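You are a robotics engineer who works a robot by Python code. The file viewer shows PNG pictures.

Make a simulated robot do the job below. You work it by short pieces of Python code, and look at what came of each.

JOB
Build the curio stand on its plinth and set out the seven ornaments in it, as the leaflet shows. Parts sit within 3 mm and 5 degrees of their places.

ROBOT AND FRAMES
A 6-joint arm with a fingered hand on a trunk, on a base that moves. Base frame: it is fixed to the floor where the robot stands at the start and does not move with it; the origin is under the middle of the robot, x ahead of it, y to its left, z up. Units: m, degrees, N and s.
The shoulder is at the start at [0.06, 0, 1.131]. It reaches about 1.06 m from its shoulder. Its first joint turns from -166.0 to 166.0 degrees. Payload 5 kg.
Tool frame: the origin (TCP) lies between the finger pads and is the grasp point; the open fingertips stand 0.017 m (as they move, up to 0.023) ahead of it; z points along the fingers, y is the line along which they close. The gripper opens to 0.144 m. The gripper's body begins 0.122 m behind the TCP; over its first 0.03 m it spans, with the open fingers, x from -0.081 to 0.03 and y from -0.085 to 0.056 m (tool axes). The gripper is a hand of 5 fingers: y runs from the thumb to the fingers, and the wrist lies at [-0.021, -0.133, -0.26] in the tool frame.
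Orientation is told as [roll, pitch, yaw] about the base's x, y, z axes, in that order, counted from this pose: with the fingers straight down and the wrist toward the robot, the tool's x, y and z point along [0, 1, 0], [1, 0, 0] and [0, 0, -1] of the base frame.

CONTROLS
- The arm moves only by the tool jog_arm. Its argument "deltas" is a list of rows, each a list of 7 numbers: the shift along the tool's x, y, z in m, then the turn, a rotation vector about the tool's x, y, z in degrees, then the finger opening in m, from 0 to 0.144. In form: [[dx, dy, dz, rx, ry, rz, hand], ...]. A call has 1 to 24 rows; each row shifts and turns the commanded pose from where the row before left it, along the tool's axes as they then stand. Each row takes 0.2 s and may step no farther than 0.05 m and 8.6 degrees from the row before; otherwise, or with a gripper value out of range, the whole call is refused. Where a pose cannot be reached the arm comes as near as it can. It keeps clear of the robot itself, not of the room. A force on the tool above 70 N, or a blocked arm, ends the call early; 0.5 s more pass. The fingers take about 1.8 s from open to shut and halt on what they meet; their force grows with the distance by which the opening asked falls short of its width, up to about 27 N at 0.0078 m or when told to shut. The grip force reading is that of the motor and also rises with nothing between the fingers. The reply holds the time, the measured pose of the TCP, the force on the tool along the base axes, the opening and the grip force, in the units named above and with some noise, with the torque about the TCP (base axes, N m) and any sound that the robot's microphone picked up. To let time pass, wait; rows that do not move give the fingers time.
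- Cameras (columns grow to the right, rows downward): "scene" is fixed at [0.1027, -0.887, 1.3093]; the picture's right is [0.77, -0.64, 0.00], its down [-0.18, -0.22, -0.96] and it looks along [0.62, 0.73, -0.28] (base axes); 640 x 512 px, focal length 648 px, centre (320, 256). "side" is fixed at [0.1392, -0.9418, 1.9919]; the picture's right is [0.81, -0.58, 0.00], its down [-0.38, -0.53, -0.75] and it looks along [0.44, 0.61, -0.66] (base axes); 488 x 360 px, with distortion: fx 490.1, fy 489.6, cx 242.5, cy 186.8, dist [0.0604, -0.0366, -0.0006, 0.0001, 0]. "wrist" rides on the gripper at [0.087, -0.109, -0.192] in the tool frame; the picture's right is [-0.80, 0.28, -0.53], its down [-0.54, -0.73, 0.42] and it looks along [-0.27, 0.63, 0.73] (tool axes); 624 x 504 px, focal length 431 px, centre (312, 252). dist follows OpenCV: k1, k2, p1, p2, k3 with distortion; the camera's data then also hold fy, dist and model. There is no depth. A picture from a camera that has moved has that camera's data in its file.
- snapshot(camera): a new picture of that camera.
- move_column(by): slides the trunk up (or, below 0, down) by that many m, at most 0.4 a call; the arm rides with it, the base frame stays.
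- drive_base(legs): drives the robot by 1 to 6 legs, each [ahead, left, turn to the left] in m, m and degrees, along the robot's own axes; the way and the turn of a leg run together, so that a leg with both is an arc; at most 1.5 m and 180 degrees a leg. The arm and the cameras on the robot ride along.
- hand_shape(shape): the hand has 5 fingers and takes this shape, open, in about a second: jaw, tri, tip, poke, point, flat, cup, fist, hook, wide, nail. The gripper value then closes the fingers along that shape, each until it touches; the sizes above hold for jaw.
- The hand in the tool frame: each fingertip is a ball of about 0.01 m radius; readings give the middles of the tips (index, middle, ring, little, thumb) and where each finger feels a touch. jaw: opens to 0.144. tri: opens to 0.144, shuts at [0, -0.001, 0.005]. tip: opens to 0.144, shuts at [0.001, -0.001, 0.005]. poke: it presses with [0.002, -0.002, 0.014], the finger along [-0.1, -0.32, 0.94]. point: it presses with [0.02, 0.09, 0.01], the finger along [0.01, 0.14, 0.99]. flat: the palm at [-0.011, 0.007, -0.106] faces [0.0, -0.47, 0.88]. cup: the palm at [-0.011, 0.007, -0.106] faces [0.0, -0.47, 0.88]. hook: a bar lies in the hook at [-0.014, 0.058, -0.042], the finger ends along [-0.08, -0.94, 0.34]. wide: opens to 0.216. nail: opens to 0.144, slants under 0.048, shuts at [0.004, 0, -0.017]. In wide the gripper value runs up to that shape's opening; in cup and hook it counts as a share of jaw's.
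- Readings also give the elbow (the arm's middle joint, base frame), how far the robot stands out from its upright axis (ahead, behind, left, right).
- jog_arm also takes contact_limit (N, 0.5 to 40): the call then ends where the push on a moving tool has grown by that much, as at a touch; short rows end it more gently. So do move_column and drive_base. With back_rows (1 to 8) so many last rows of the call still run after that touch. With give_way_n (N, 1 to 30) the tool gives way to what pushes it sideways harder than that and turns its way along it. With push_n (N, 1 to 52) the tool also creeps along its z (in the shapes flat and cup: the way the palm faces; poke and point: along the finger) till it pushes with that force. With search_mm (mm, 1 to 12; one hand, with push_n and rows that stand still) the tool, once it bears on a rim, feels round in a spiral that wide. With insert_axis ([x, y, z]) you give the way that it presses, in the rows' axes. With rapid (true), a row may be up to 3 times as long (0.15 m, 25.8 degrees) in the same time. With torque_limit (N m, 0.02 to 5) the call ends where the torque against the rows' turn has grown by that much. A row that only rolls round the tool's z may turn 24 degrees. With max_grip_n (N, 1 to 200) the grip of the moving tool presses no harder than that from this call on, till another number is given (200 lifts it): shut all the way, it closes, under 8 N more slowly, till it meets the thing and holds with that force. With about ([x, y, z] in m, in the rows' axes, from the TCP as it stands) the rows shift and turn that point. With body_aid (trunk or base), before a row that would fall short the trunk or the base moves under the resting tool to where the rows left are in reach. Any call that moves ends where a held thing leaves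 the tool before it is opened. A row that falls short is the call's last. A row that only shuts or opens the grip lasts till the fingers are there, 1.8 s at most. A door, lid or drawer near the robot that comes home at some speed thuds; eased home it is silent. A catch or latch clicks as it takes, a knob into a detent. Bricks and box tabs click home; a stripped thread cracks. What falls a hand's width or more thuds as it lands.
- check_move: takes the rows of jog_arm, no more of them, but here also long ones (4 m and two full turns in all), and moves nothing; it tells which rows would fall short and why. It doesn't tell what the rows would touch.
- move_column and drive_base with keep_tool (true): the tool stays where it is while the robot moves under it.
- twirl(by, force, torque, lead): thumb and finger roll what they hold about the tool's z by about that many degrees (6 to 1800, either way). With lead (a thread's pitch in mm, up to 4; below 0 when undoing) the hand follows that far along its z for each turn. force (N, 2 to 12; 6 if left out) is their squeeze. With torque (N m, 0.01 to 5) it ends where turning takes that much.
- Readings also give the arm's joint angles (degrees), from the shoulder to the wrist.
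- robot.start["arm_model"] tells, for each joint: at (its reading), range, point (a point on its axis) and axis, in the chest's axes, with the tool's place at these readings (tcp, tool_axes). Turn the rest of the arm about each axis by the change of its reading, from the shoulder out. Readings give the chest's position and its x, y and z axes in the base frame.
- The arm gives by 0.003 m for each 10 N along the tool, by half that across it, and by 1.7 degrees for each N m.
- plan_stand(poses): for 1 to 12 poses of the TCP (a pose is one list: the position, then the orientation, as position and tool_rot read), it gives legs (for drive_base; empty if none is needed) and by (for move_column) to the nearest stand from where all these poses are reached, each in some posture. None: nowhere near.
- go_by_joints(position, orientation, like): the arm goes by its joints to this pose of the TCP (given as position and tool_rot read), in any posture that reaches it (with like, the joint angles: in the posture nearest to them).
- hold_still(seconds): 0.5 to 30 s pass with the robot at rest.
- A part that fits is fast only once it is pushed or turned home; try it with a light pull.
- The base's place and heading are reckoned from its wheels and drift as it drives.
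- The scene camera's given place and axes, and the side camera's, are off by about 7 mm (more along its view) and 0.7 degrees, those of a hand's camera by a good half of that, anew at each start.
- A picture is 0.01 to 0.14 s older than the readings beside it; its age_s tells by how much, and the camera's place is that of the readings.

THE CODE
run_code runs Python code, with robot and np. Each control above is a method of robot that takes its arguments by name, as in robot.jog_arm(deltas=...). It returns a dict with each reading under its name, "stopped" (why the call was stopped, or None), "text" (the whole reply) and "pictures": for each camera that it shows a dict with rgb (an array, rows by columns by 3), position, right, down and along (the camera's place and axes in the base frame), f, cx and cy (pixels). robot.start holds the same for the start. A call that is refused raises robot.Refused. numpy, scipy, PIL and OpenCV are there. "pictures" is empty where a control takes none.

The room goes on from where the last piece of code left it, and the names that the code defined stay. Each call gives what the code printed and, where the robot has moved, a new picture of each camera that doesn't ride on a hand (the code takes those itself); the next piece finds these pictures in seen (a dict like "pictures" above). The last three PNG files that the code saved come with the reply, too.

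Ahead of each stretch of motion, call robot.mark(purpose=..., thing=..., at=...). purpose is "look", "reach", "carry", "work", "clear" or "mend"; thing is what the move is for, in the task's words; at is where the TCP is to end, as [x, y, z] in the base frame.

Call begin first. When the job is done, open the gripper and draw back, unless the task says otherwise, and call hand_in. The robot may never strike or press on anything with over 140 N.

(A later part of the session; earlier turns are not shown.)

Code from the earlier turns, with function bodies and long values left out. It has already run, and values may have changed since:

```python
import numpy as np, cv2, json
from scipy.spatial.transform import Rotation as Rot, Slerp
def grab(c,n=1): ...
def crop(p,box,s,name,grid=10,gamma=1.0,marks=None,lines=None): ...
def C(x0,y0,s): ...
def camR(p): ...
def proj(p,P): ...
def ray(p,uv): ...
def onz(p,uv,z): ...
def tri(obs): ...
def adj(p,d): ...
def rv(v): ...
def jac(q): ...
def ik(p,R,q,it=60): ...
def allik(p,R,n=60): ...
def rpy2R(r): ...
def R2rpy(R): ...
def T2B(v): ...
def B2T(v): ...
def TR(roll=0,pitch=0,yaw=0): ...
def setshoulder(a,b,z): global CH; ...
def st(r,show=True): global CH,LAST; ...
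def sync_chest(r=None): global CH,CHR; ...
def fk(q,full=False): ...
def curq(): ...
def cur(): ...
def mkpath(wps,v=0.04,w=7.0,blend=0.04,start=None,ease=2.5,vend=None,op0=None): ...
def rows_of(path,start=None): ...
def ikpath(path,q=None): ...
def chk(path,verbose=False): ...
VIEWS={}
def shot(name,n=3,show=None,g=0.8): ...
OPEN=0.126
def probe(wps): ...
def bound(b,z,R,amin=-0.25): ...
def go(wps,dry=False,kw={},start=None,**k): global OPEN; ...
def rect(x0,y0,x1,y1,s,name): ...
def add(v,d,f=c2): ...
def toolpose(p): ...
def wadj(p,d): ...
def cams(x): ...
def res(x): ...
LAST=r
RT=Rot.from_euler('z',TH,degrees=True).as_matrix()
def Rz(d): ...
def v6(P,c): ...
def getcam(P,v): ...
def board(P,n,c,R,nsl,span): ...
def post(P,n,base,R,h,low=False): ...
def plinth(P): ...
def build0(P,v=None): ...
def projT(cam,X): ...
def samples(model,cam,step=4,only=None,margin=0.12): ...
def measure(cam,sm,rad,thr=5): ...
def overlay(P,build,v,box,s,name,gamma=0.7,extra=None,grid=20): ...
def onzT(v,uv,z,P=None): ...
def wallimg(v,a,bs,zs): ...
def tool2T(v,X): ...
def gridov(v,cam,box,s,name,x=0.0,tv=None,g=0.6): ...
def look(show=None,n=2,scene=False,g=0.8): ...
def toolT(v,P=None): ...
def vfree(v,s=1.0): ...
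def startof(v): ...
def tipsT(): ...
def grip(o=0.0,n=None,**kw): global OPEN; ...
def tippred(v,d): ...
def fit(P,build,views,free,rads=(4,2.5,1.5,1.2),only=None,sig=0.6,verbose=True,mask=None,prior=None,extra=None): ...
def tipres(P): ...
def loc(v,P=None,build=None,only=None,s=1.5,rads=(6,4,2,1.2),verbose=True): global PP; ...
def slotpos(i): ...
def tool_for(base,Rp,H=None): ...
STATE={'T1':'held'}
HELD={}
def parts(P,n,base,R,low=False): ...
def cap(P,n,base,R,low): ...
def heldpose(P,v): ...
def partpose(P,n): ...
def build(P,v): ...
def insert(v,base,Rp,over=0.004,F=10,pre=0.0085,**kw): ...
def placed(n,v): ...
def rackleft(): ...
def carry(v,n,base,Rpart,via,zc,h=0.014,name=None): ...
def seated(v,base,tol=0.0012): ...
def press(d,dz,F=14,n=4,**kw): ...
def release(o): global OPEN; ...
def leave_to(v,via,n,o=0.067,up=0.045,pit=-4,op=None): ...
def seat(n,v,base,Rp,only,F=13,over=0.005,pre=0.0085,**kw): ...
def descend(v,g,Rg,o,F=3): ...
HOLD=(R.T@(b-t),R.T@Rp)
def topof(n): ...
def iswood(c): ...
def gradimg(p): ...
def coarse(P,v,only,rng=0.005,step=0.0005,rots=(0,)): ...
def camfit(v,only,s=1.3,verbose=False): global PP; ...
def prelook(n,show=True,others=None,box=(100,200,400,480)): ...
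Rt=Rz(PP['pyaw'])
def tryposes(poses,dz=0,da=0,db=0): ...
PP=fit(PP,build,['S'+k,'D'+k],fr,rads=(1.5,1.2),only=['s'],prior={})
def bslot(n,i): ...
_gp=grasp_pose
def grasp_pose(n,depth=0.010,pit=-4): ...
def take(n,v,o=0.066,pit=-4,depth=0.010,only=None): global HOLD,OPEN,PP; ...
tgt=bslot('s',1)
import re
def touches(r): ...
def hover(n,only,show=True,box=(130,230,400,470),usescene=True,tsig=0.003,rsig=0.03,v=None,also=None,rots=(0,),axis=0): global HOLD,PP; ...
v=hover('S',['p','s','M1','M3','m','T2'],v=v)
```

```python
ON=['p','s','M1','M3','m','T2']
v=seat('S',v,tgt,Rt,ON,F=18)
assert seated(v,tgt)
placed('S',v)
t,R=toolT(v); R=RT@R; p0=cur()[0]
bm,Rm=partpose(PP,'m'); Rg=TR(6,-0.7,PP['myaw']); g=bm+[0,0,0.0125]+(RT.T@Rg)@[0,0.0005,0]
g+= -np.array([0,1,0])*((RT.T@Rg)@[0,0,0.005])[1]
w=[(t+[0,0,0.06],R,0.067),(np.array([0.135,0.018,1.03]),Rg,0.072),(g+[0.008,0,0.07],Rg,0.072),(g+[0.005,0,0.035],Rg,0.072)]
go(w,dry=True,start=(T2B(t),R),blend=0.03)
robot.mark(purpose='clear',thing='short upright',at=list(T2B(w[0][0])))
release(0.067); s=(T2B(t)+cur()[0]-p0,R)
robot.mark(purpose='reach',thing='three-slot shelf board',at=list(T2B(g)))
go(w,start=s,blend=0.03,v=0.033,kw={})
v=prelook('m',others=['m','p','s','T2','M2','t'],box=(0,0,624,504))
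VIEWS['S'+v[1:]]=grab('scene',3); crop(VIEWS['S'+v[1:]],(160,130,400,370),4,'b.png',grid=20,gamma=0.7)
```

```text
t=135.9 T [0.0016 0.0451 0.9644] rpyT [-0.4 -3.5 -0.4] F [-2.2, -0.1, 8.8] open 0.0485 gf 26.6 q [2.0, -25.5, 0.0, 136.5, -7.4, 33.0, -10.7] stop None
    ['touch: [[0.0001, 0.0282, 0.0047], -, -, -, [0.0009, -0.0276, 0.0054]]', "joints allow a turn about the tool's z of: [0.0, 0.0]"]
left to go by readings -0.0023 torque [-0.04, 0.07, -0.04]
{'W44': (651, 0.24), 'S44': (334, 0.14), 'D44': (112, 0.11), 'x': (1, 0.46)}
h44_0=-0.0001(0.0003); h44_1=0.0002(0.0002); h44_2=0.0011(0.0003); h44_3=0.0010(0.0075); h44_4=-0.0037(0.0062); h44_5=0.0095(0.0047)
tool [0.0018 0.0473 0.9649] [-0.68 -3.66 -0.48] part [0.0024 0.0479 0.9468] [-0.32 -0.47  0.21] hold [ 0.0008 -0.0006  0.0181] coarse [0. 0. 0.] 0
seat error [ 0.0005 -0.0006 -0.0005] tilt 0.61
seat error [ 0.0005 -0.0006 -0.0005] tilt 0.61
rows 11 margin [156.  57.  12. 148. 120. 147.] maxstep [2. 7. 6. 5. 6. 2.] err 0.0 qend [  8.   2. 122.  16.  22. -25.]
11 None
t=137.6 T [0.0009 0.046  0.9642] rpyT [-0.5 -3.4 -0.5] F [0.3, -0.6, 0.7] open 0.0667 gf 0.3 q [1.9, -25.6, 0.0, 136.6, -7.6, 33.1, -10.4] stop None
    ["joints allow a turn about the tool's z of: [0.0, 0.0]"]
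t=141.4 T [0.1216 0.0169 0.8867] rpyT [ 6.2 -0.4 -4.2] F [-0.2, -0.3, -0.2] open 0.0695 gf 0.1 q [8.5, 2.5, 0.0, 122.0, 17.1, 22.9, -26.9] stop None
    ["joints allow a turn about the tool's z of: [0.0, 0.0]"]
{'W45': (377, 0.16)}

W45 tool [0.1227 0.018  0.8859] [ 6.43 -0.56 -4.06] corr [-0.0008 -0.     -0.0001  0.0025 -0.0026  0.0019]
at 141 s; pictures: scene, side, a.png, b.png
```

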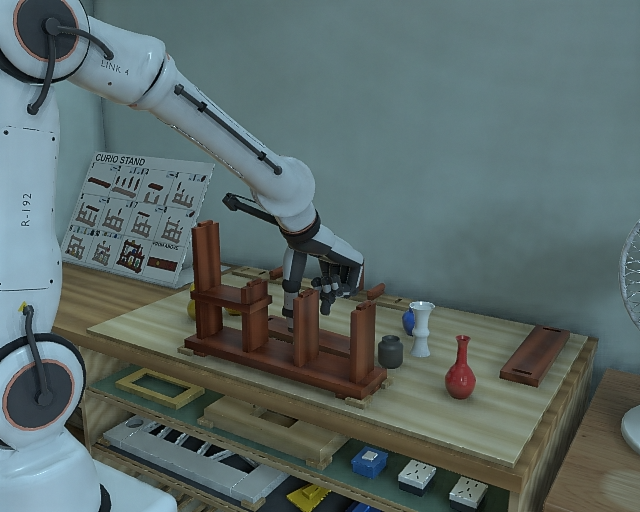

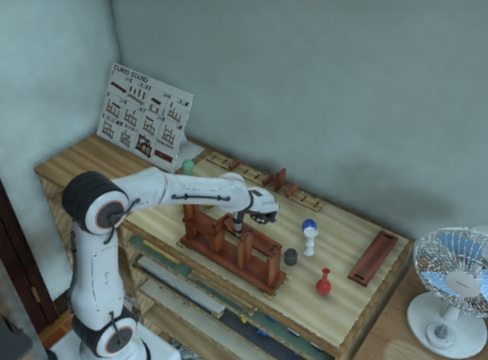

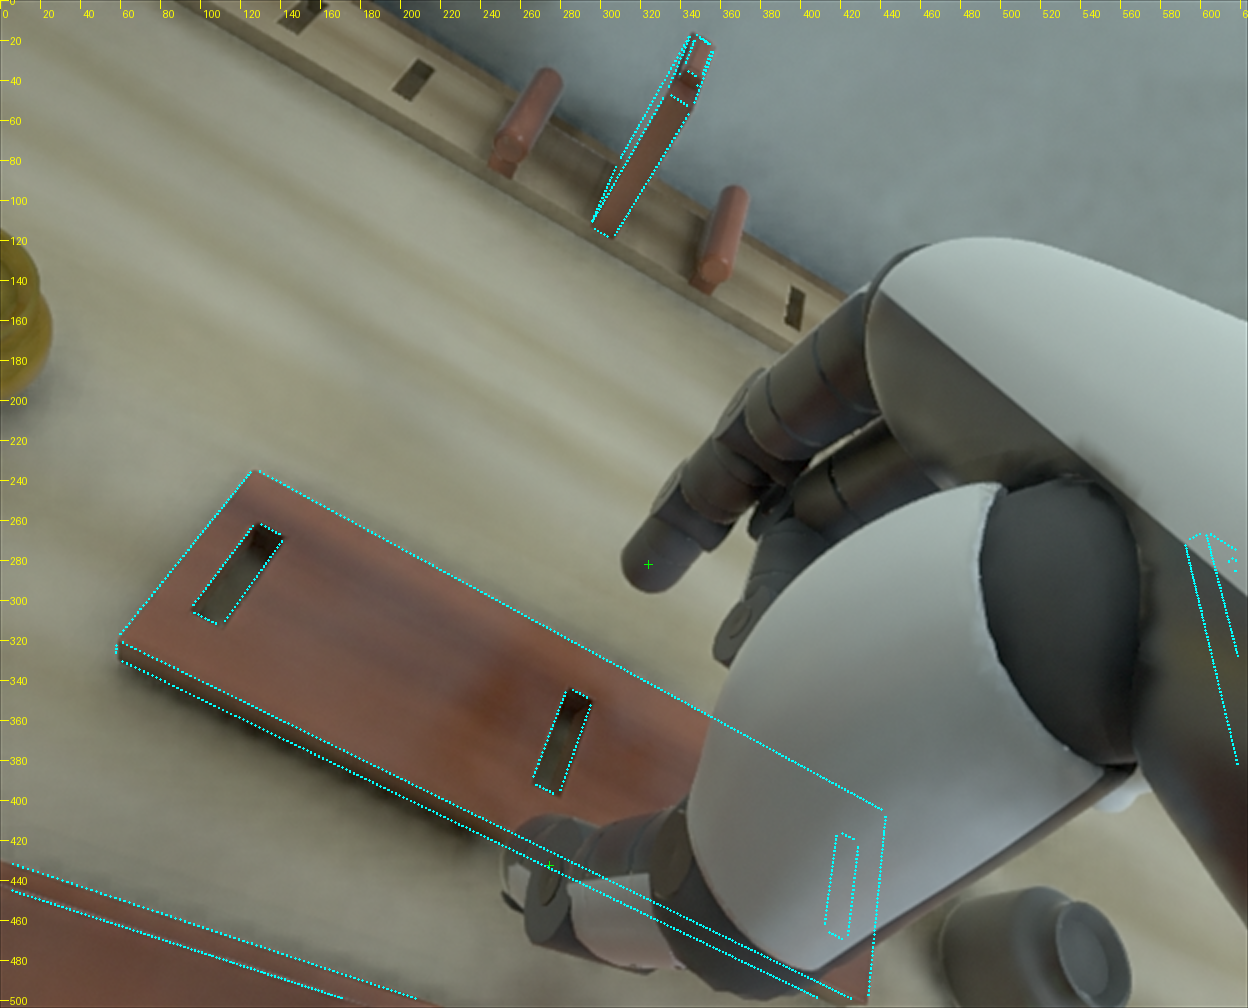

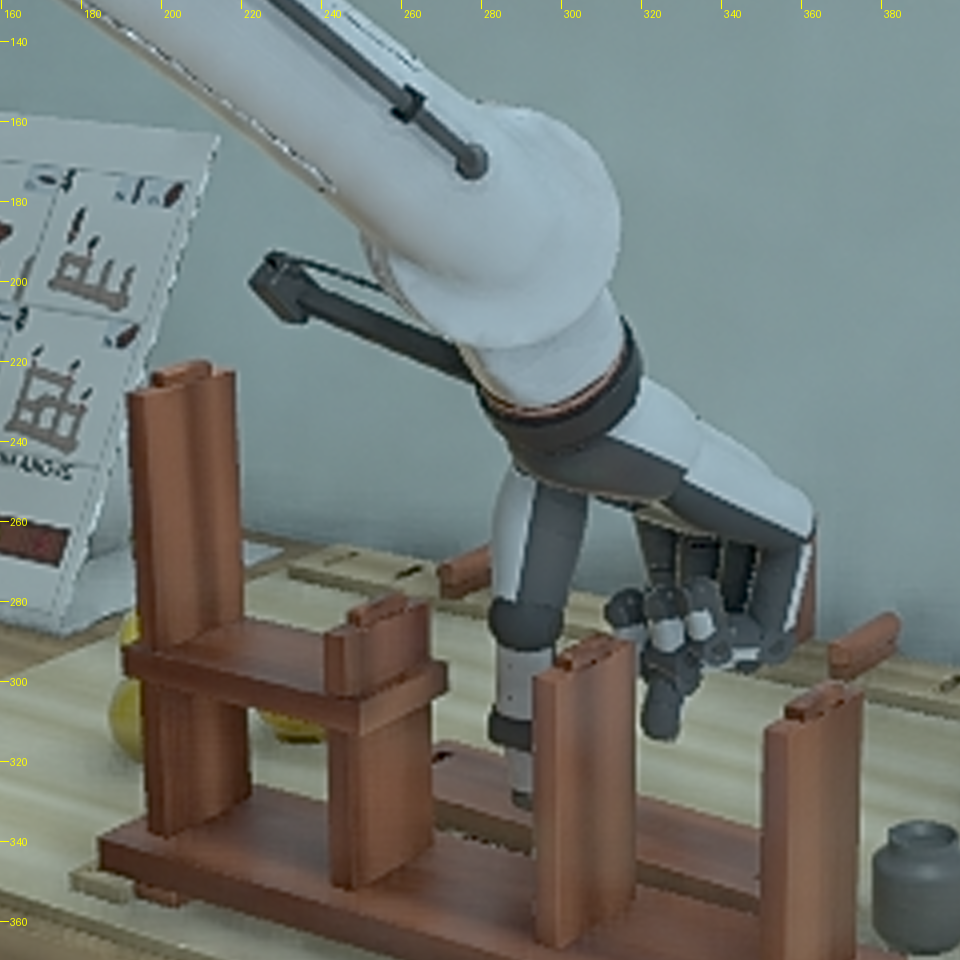

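```python
g=g+[0,0,0.0005]
r=descend(v,g,Rg,0.072)
r=grip(0.0)
v=look(); camfit(v,['m','p','M2'],verbose=True)
t,R=toolT(v); b,Rp=partpose(PP,'m'); HOLD=(R.T@(b-t),R.T@Rp); print(t,HOLD[0],[(R@x+t-b)@Rp for x in touches(LAST)])
```

```text
t=143.8 T [0.118  0.0149 0.8565] rpyT [ 5.8 -0.5 -4.7] F [-0.1, -0.1, 1.1] open 0.0702 gf 0.1 q [8.3, 4.4, 0.0, 124.6, 22.5, 17.5, -29.7] stop stopped in row 7: the force on the tool changed by as much as was asked; the commanded pose now lies on the row's line, as far along as the tool got
    ['touch: [-, -, -, -, [-0.008, -0.0507, 0.017]]', "joints allow a turn about the tool's z of: [0.0, 0.0]", "stopped in row 7: the force on the tool changed by as much as was asked; the commanded pose now lies on the row's line, as far along as the tool got"]
t=145.3 T [0.1185 0.0152 0.8564] rpyT [ 5.9 -0.5 -4.6] F [-0.3, -0.7, -0.6] open 0.0532 gf 27.3 q [8.3, 4.5, 0.0, 124.6, 22.6, 17.4, -29.7] stop None
    ['mean force: [-0.26, -0.12, 0.79]', 'touch: [[0.0009, 0.0294, 0.0065], -, -, -, [0.0002, -0.0312, 0.0046]]', "joints allow a turn about the tool's z of: [0.0, 0.0]"]
   tips [[0.0007, 0.0366, 0.0058], [0.0001, -0.0395, 0.0037]] torque [0.03, -0.02, 0.0]
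{'W46': (217, 0.44)}

[0.1196 0.0167 0.8557] [-0.0001 -0.0027  0.0149] [array([0.032 , 0.0002, 0.0089]), array([-0.0286, -0.0008,  0.0099])]
at 145 s; pictures: scene, side
```

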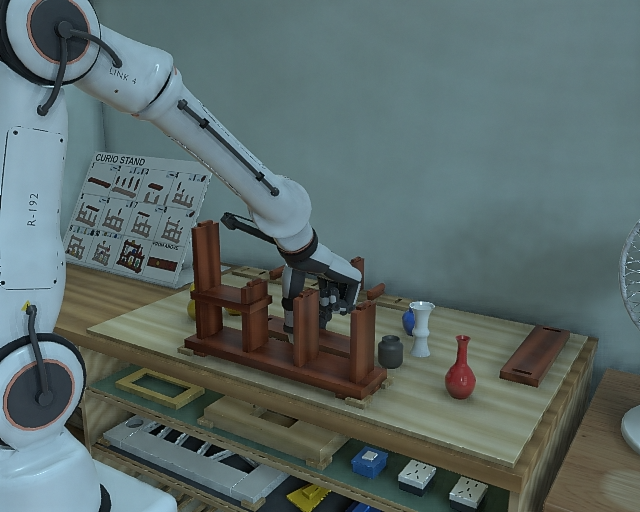

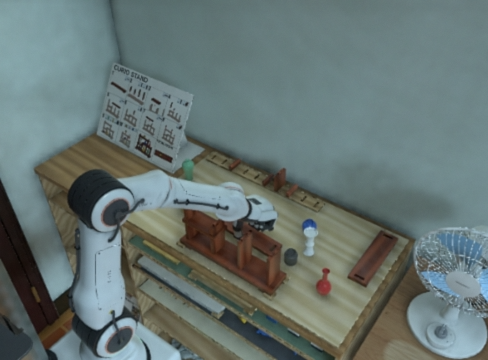

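```python
HOLD=(HOLD[0]+[0,0.0017,0],HOLD[1]); STATE['m']='held'
for n,bb in dict(T2=bslot('s',0),S=bslot('s',1)).items(): STATE[n]=('at',np.r_[(bb[:2]+STATE[n][1][:2])/2,bb[2]],Rt)
tops=np.array([topof(n) for n in ['S','T1','T3']]); print(tops)
tgt=tops.mean(0); tp,Rp=tool_for(tgt+[0,0,0.014],Rt)
robot.mark(purpose='carry',thing='three-slot shelf board',at=list(T2B(tp-[0,0,0.014])))
go([(t+[0.002,0,0.03],RT@R,0),(t+[0.002,-0.01,0.165],RT@R,0),(tp+[0.004,0,0.028],Rp,0),(tp,Rp,0)],start=startof(v),blend=0.035,v=0.03,ease=3)
ON=['p','s','M1','M3','T1','T3','S','T2']
v=hover('m',ON,box=(0,150,480,504),rots=(-0.5,0,0.5))
```

```text
[[ 0.0021  0.0482  0.9731]
 [ 0.0022 -0.0516  0.9734]
 [ 0.0022 -0.1517  0.9734]]
t=148.6 T [ 0.0021 -0.053   1.0039] rpyT [ 5.8 -0.6 -0.1] F [-0.3, -0.7, -1.1] open 0.0526 gf 26.4 q [25.3, -19.6, 0.0, 125.9, 15.1, 51.1, -52.0] stop None
    ['touch: [[0.0018, 0.0287, 0.0063], -, -, -, [0.002, -0.0311, 0.004]]', "joints allow a turn about the tool's z of: [240.0, -100.0]"]
{'W47': (504, 0.18), 'S47': (543, 0.17), 'D47': (132, 0.23), 'x': (1, 1.1)}
h47_0=-0.0005(0.0001); h47_1=0.0004(0.0001); h47_2=0.0013(0.0001); h47_3=0.0159(0.0013); h47_4=0.0030(0.0022); h47_5=0.0032(0.0008)
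tool [ 0.0019 -0.0511  1.0034] [ 5.72 -0.85 -0.26] part [ 0.0003 -0.0488  0.9882] [ 0.61  0.02 -0.16] hold [ 0.0008 -0.0018  0.0153] coarse [-0.001  0.001  0.   ] 0
at 149 s; pictures: scene, side, a.png, b.png
```

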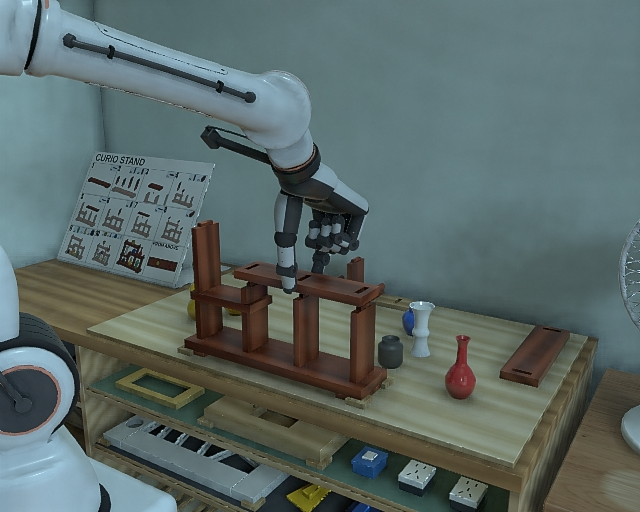

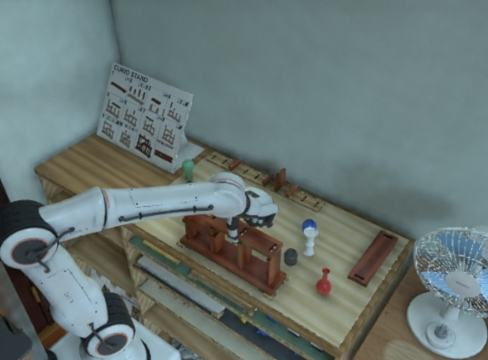

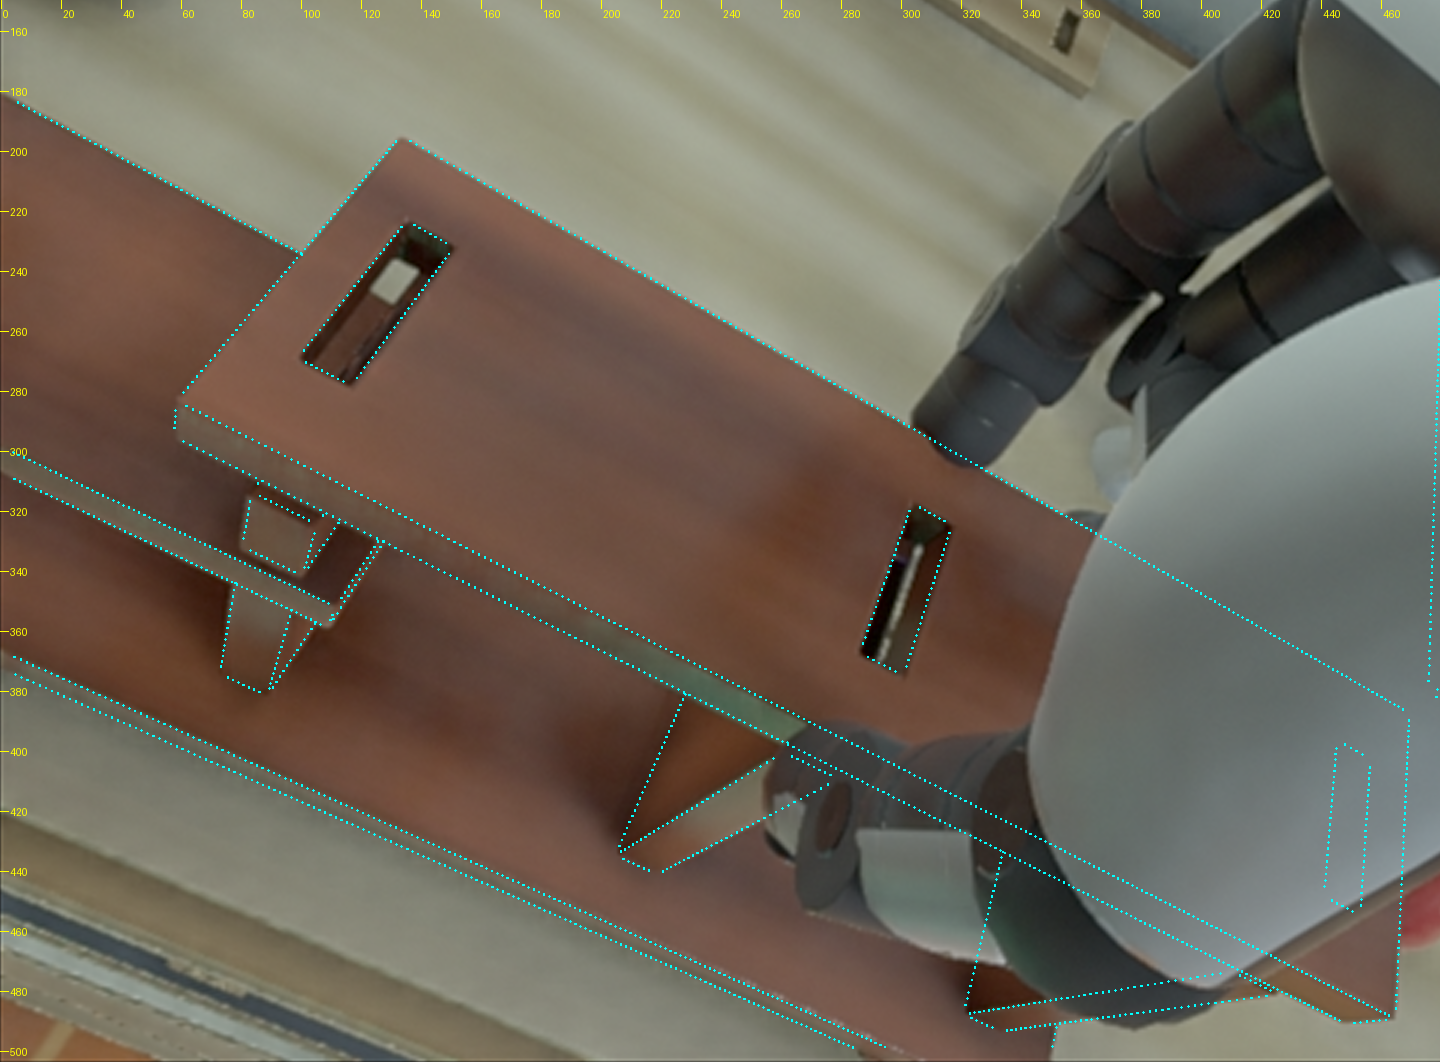

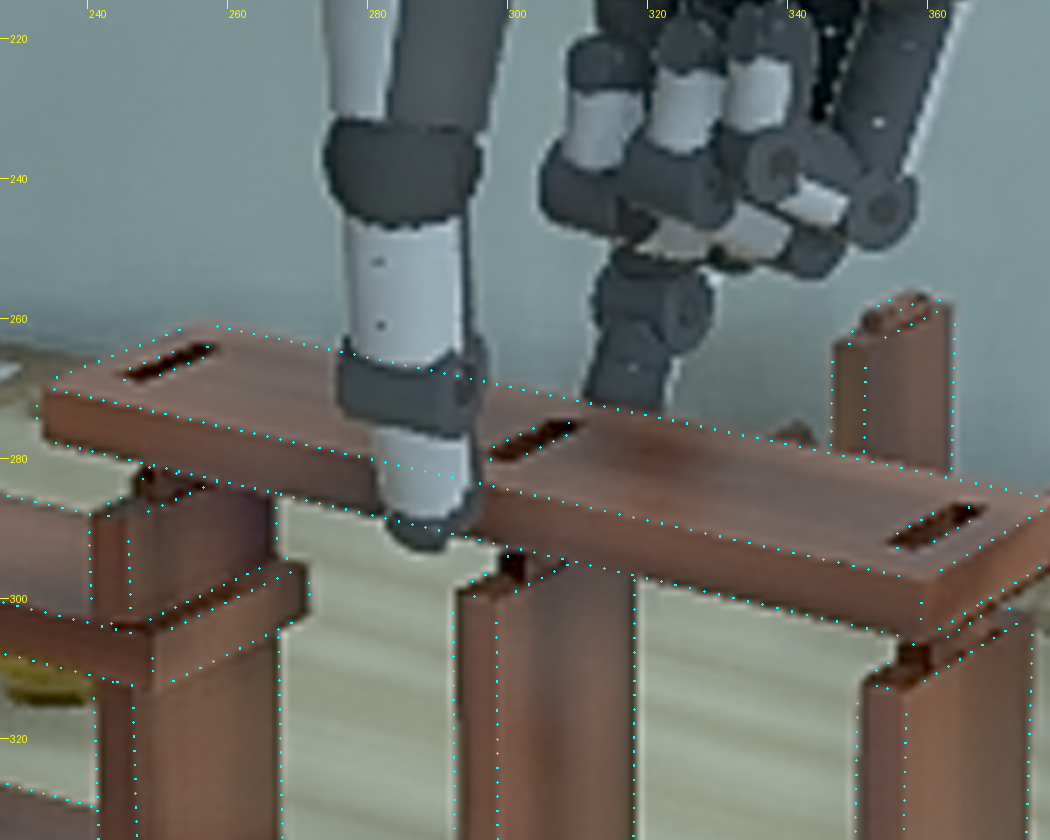

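```python
tgt=tgt+[0,0,0.001]
insert(v,tgt,Rt,F=16,over=0.005)
v=hover('m',ON,box=(0,150,480,504),rots=(-0.5,0,0.5)); seated(v,tgt)
```

```text
t=150.4 T [ 0.0027 -0.0566  0.9891] rpyT [ 5.4 -0.8 -0.1] F [-0.1, -0.3, 8.8] open 0.0529 gf 26.7 q [25.3, -18.8, 0.0, 127.4, 16.6, 48.5, -52.8] stop None
    ['touch: [[0.0024, 0.0297, 0.0052], -, -, -, [0.0019, -0.0307, 0.0039]]', "joints allow a turn about the tool's z of: [10.0, -100.0]"]
left to go by readings -0.0009 torque [-0.03, 0.19, 0.07]
{'W48': (528, 0.17), 'S48': (514, 0.16), 'D48': (131, 0.22), 'x': (1, 2.19)}
h48_0=-0.0010(0.0001); h48_1=0.0005(0.0001); h48_2=0.0020(0.0001); h48_3=-0.0026(0.0013); h48_4=0.0084(0.0021); h48_5=-0.0021(0.0008)
tool [ 0.0033 -0.0539  0.9893] [ 5.21 -0.91 -0.16] part [ 0.0019 -0.0517  0.9746] [-0.04  0.45 -0.21] hold [ 0.0009 -0.0016  0.0148] coarse [0.0005 0.     0.    ] 0
seat error [-0.0003  0.      0.0003] tilt 0.5
at 150 s; pictures: scene, side, a.png, b.png
```

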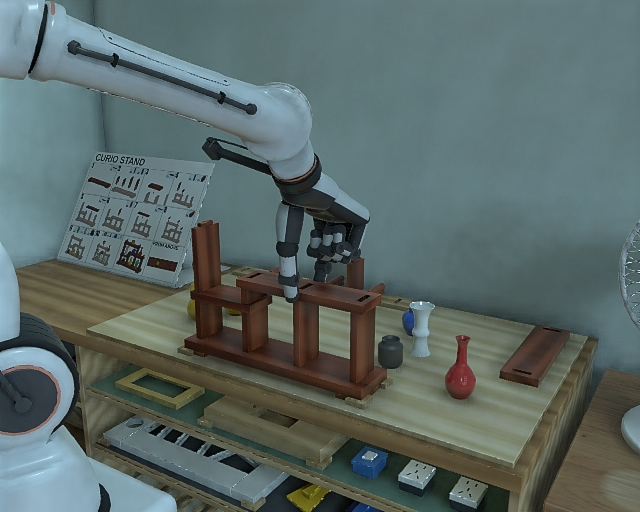

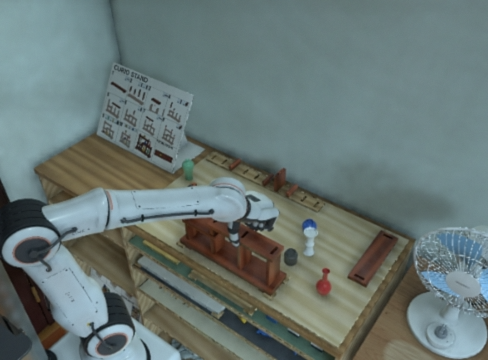

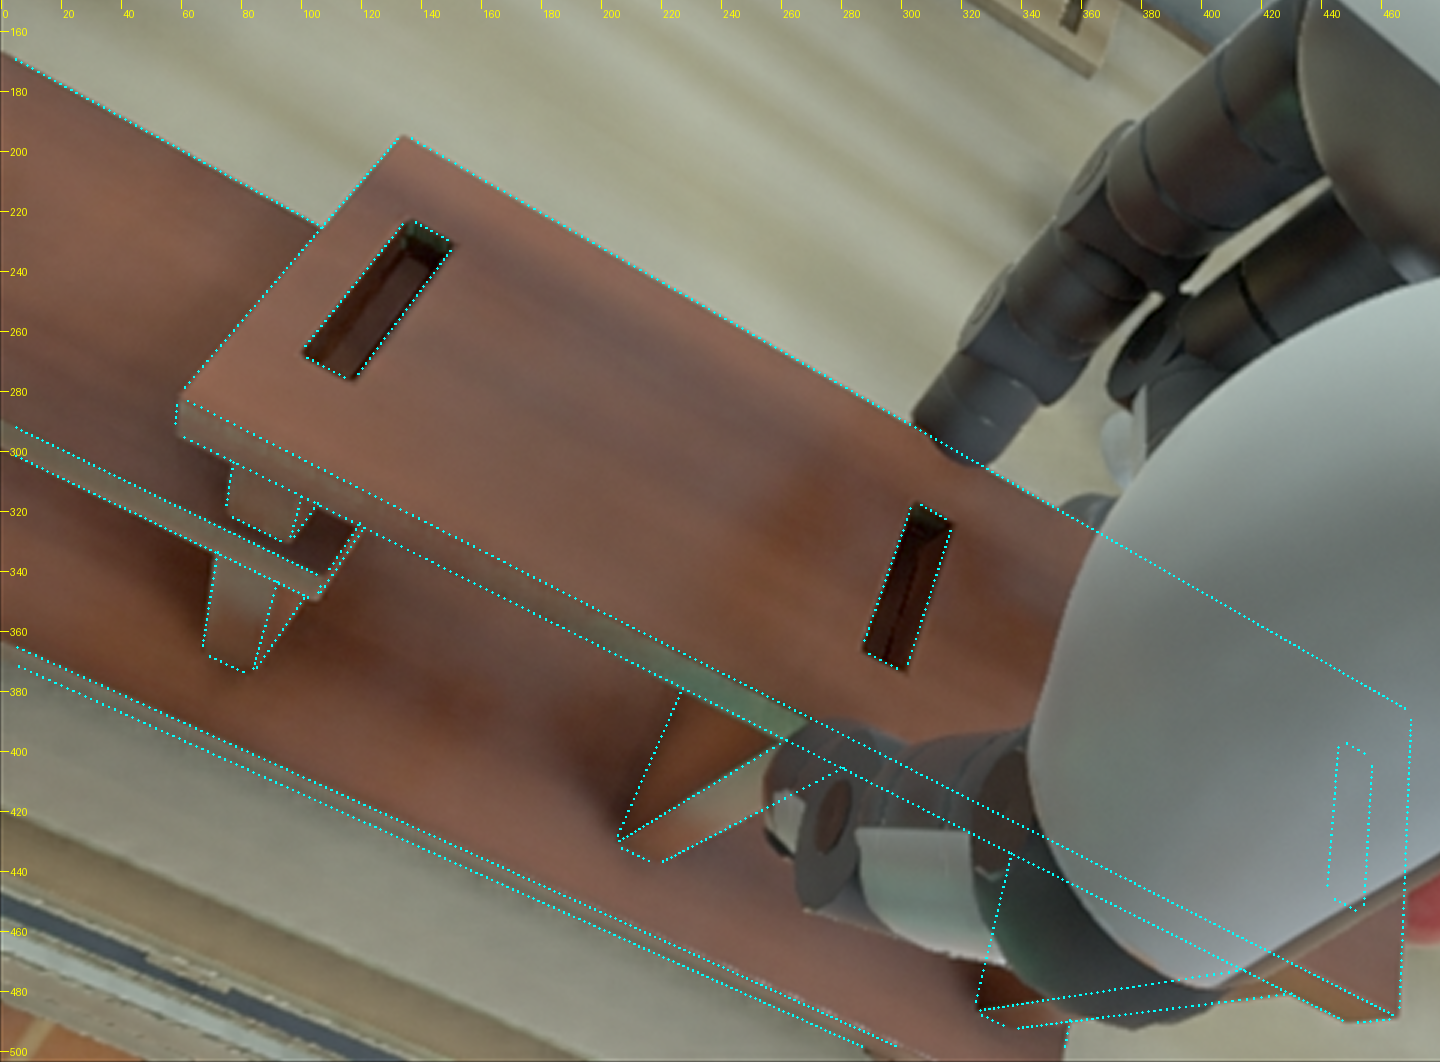

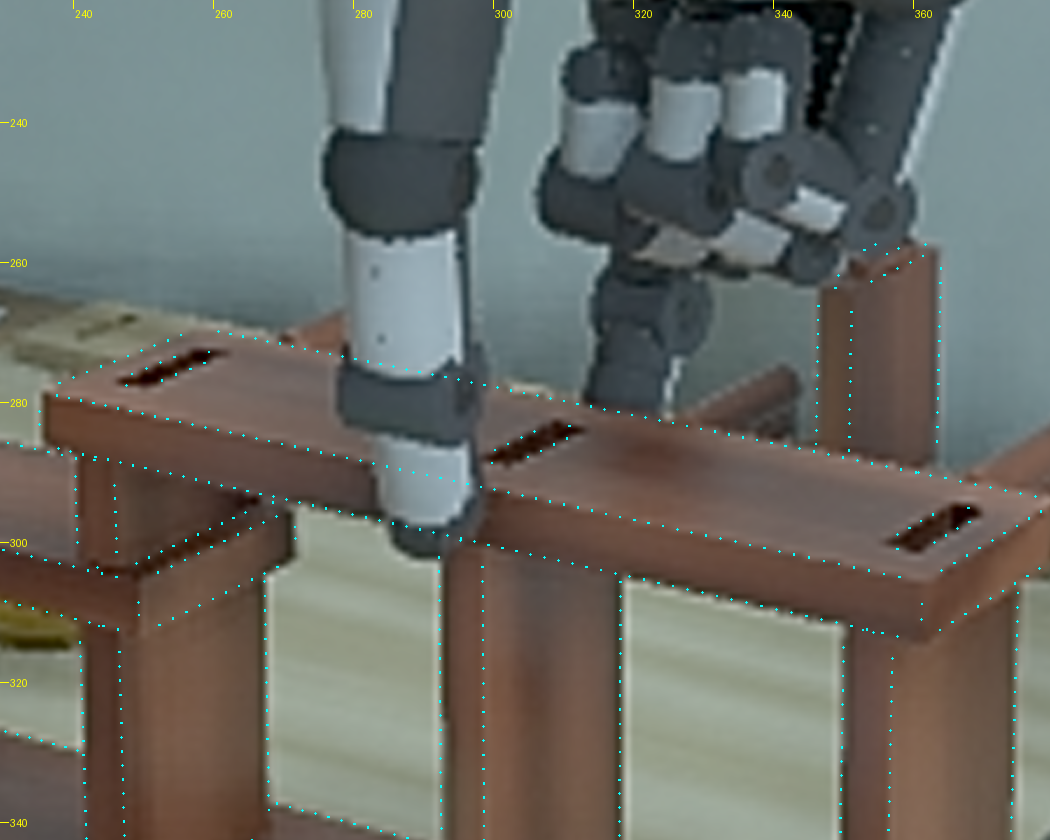

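```python
placed('m',v); STATE['m']=('at',STATE['m'][1],Rt)
leave_to(v,[(0.13,0.0,1.04)],'M2',op=0.073,up=0.03)
v=prelook('M2',others=['M2','t'],show=False)
v=take('M2',v)
tgt=bslot('m',1); print(tgt)
carry(v,'M2',tgt,Rt,[(0.15,-0.04,1.085)],0.96)
ON=['p','s','M1','M3','T1','T3','S','T2','m']
v=hover('M2',ON)
```

```text
t=152.1 T [ 0.0021 -0.0541  0.9883] rpyT [ 5.4 -0.8 -0.1] F [0.7, -0.3, -0.7] open 0.0728 gf 0.1 q [25.3, -19.1, 0.0, 127.8, 16.9, 48.3, -53.1] stop None
    ["joints allow a turn about the tool's z of: [240.0, -100.0]"]
t=155.4 T [0.3635 0.06   0.9445] rpyT [ 0.1 -3.3 -0.2] F [-0.1, -0.7, 0.0] open 0.0657 gf 0.1 q [0.1, 34.7, 0.0, 69.3, -10.6, 41.3, -10.5] stop None
    ["joints allow a turn about the tool's z of: [70.0, -60.0]"]
{'W49': (111, 0.37)}

W49 tool [0.3668 0.061  0.9437] [ 0.14 -3.39 -0.28] corr [ 0.0024  0.0018 -0.0016 -0.0019 -0.002  -0.0064]
t=156.8 T [0.3656 0.0613 0.9094] rpyT [ 0.  -4.  -0.1] F [1.1, 0.0, 0.2] open 0.0657 gf 0.0 q [-0.1, 36.0, 0.0, 72.7, -9.5, 35.1, -8.2] stop None
    ["joints allow a turn about the tool's z of: [80.0, -60.0]"]
t=157.9 T [0.3657 0.0614 0.9096] rpyT [ 0.  -4.  -0.1] F [0.1, -1.2, -0.2] open 0.0503 gf 26.6 q [-0.1, 35.9, 0.0, 72.7, -9.6, 35.1, -8.2] stop None
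    ['mean force: [0.07, 0.0, 0.32]', 'touch: [[0.0008, 0.0266, 0.0051], -, -, -, [-0.0002, -0.0288, 0.0052]]', "joints allow a turn about the tool's z of: [80.0, -60.0]"]
   tips [[0.0005, 0.0339, 0.006], [0.0005, -0.037, 0.0034]] torque [0.01, -0.01, 0.01]
{'W50': (112, 0.34)}

tool [0.3698 0.063  0.908 ] hold [ 0.0004 -0.0046  0.059 ]
[ 0.0019 -0.0517  0.9873]
t=161.4 T [-0.004  -0.0542  1.0598] rpyT [-0.1 -4.3  0.1] F [-0.9, 0.1, -0.6] open 0.0475 gf 27.0 q [22.8, -25.9, 0.0, 123.9, 7.1, 52.4, -46.3] stop None
    ['touch: [[-0.0004, 0.0281, 0.0047], -, -, -, [-0.0006, -0.0282, 0.0042]]', "joints allow a turn about the tool's z of: [240.0, -100.0]"]
{'W51': (568, 0.21), 'S51': (560, 0.18), 'D51': (157, 0.22), 'x': (1, 0.11)}
h51_0=0.0005(0.0002); h51_1=-0.0004(0.0001); h51_2=0.0004(0.0002); h51_3=-0.0116(0.0021); h51_4=-0.0086(0.0029); h51_5=0.0050(0.0025)
tool [-0.0048 -0.0529  1.0585] [-0.19 -4.43 -0.08] part [-0.0036 -0.0548  0.9992] [-0.92 -0.91  0.4 ] hold [-0.0016 -0.0034  0.0592] coarse [ 0.0005 -0.0015  0.    ] 0
at 161 s; pictures: scene, side, a.png, b.png
```

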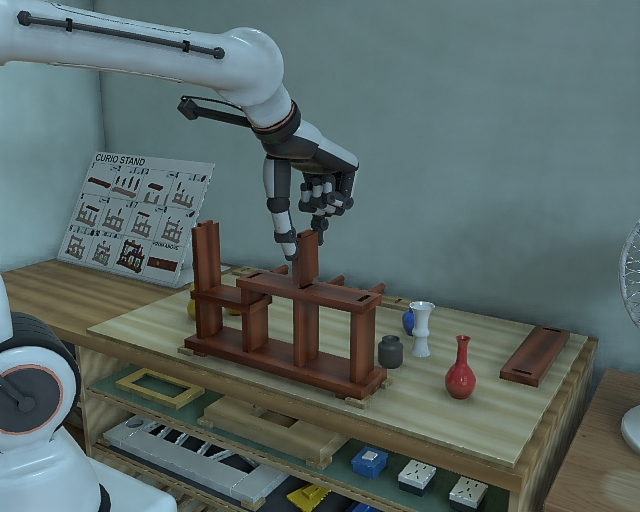

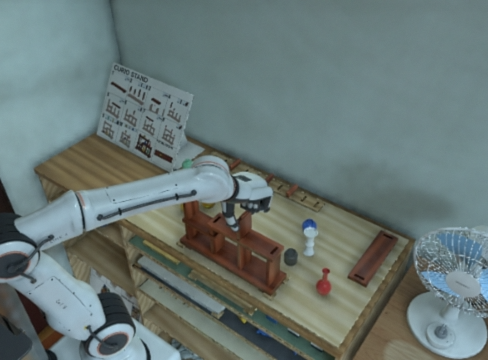

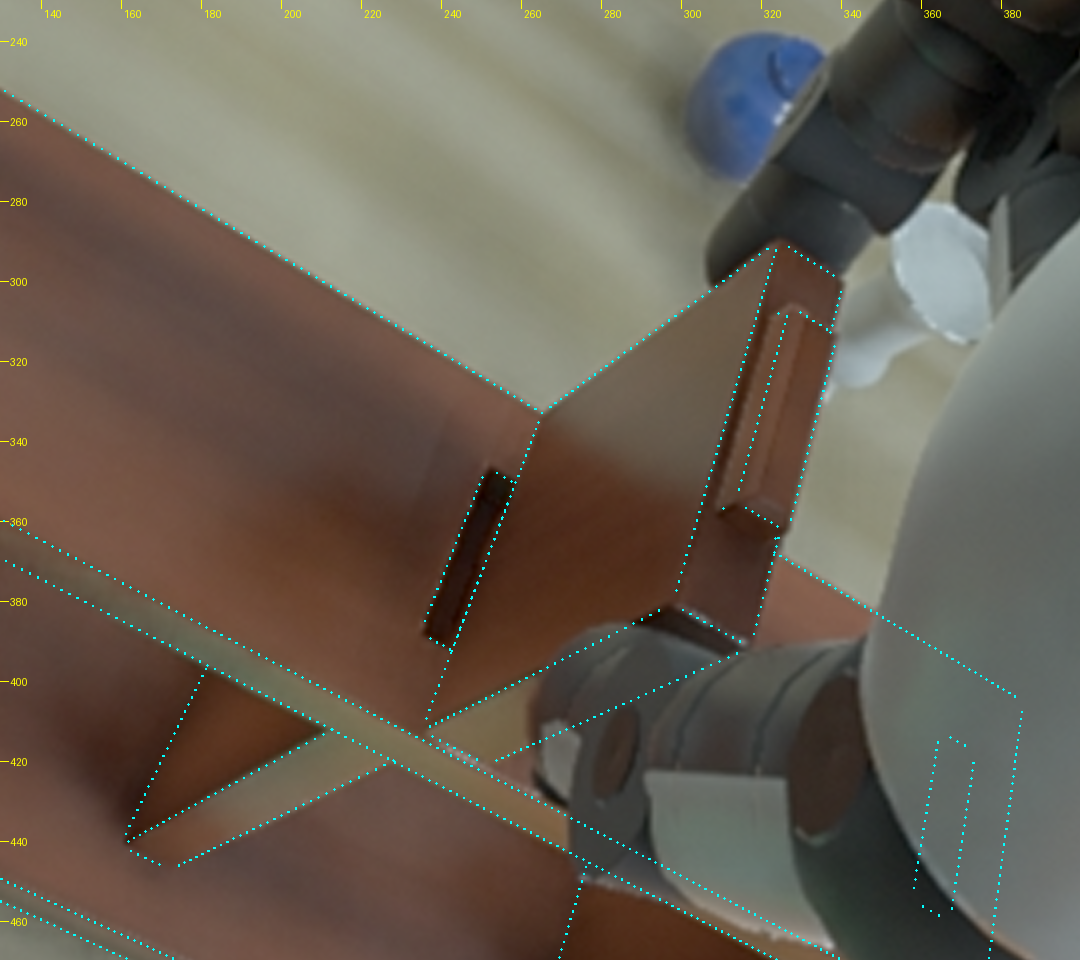

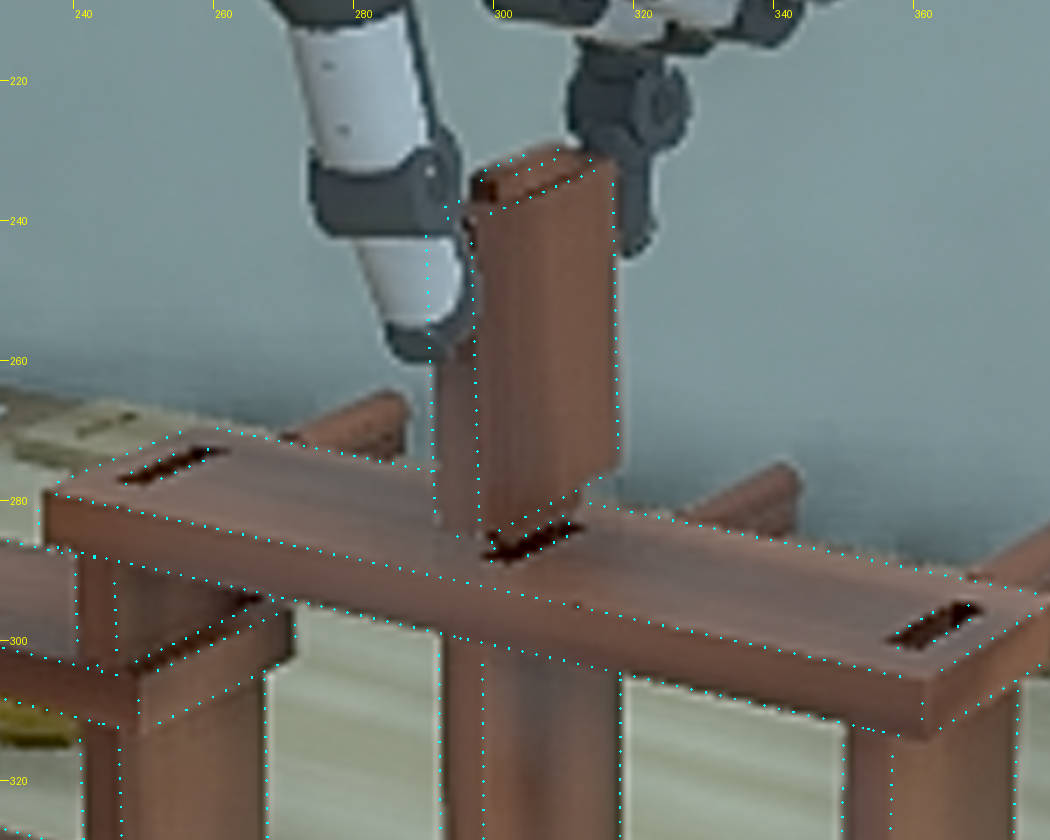

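```python
v=seat('M2',v,tgt,Rt,ON,F=18)
assert seated(v,tgt)
placed('M2',v); STATE['M2']=('at',np.r_[(tgt[:2]+STATE['M2'][1][:2])/2,tgt[2]],Rt)
PP['tyaw']=PP['tyaw']-180 if PP['tyaw']>0 else PP['tyaw']
def armclear(path,boxes=None):
    Q=ikpath(path); best=(9,)
    mod={n:m for n,m in build(PP,'W0').items() if m[3]=='box'}
    for i,q in enumerate(Q):
        p,R,pts,axs=fk(q[:6],True); E=pts[2]; Wc=pts[4]; W2_=pts[5]
        X=np.array([B2T(E+(Wc-E)*u) for u in np.linspace(0,1,15)]+[B2T(pts[1]+(E-pts[1])*u) for u in np.linspace(0,1,10)]+[B2T(W2_)])
        for n,(c,h,Rb,_) in mod.items():
            d=np.linalg.norm(np.maximum(np.abs((X-c)@Rb)-h,0),axis=1).min()-0.06
            if d<best[0]: best=(round(d,3),i,n)
    return best
t,R=toolT(v); R=RT@R; p0=cur()[0]
bt,Rb=partpose(PP,'t'); Rg=TR(0,-0.7,PP['tyaw']); g=bt+[0,0,0.0145]+(RT.T@Rg)@[0,0.0008,0]
w=[(t+[0,0,0.055],R,0.067),(np.array([0.16,-0.23,1.06]),TR(0,-2,-55),0.072),(g+[0,0,0.085],Rg,0.074),(g+[0,0,0.035],Rg,0.074)]
pth=go(w,dry=True,start=(T2B(t),R),blend=0.04); print(armclear(pth+[(T2B(g),Rg,0)]))
```

```text
t=163.2 T [ 0.0018 -0.052   1.0463] rpyT [ 1.  -3.5 -0.6] F [-1.8, -0.2, 6.4] open 0.0474 gf 26.8 q [22.2, -23.9, 0.0, 123.9, 7.7, 51.0, -45.0] stop None
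    ['touch: [[-0.0015, 0.0278, 0.0051], -, -, -, [-0.0009, -0.0283, 0.0044]]', "joints allow a turn about the tool's z of: [240.0, -100.0]"]
left to go by readings -0.0017 torque [-0.04, 0.1, 0.02]
{'W52': (548, 0.18), 'S52': (551, 0.17), 'D52': (150, 0.2), 'x': (1, 0.28)}
h52_0=0.0001(0.0002); h52_1=-0.0007(0.0002); h52_2=0.0002(0.0003); h52_3=-0.0097(0.0028); h52_4=0.0012(0.0031); h52_5=0.0045(0.0025)
tool [ 0.0024 -0.0506  1.0459] [ 0.83 -3.71 -0.71] part [ 0.0027 -0.0519  0.9873] [-0.46 -0.14  0.09] hold [-0.0021 -0.0035  0.0585] coarse [0. 0. 0.] 0
seat error [ 0.0008 -0.0002 -0.0001] tilt 0.49
seat error [ 0.0008 -0.0002 -0.0001] tilt 0.49
rows 18 margin [142.  60.  24. 102.  76. 117.] maxstep [ 1. 10. 12.  7.  8. 11.] err 0.0 qend [ 20.  53.  46. -62.  84.  55.]
18 None
(np.float64(0.05), 18, 'M2')
at 163 s; pictures: scene, side
```

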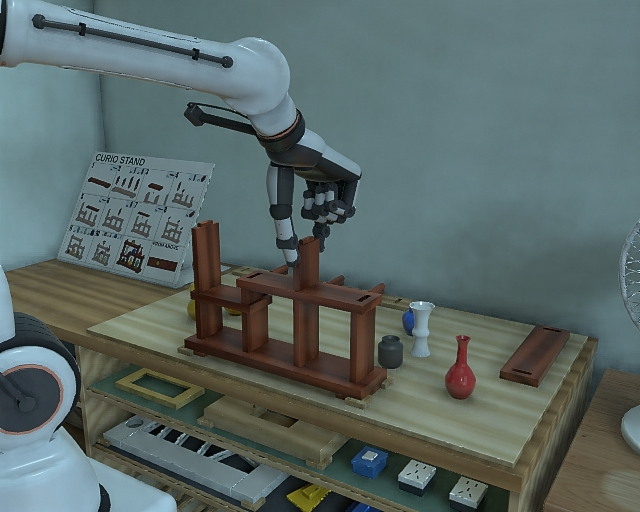

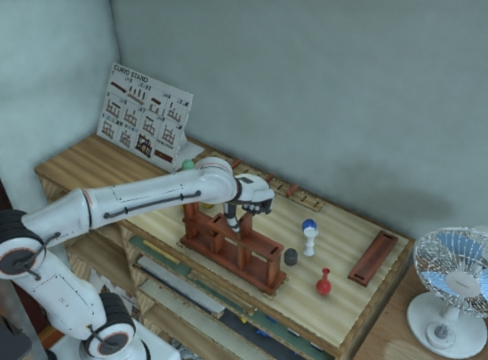

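```python
robot.mark(purpose='clear',thing='medium upright',at=list(T2B(w[0][0])))
release(0.067); s=(T2B(t)+cur()[0]-p0,R)
robot.mark(purpose='reach',thing='top board',at=list(T2B(g)))
go(w,start=s,blend=0.04)
v=look()
fr=vfree(v,2)
d=RT@coarse(PP,v,['t'],rng=0.008,step=0.001)[1]; PP[f'{v}_0'],PP[f'{v}_1']=-d[0],-d[1]
PP=fit(PP,build,[v],fr,rads=(3,2,1.5,1.2),only=['t'],prior={},verbose=2); t,R=toolT(v); print(t,R2rpy(R),g)
overlay(PP,build,v,(0,0,624,504),2,'a.png',extra=np.array(LAST['fingertips'])[[0,4]]@R.T+t)
```

```text
t=164.8 T [ 0.0032 -0.0514  1.0451] rpyT [ 1.  -3.5 -0.6] F [0.5, -0.7, -0.1] open 0.0661 gf 0.1 q [22.3, -24.1, 0.0, 124.2, 7.9, 50.9, -45.2] stop None
    ["joints allow a turn about the tool's z of: [240.0, -100.0]"]
t=168.9 T [ 0.2661 -0.3485  0.8885] rpyT [ -0.3  -0.6 -89.5] F [-0.5, 0.1, 0.1] open 0.0726 gf 0.1 q [20.6, 52.2, 0.0, 47.1, -61.3, 83.1, 54.9] stop None
    ["joints allow a turn about the tool's z of: [10.0, -110.0]"]
{'W53': (208, 0.1)}
W53_0=-0.0012(0.0009); W53_1=0.0003(0.0007); W53_2=-0.0005(0.0007); W53_3=0.0001(0.0034); W53_4=-0.0019(0.0033); W53_5=-0.0009(0.0016)
[ 0.2648 -0.3492  0.8887] [ -0.1288  -0.6222 -89.4881] [ 0.2673 -0.3465  0.8553]
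at 169 s; pictures: scene, side, a.png
```

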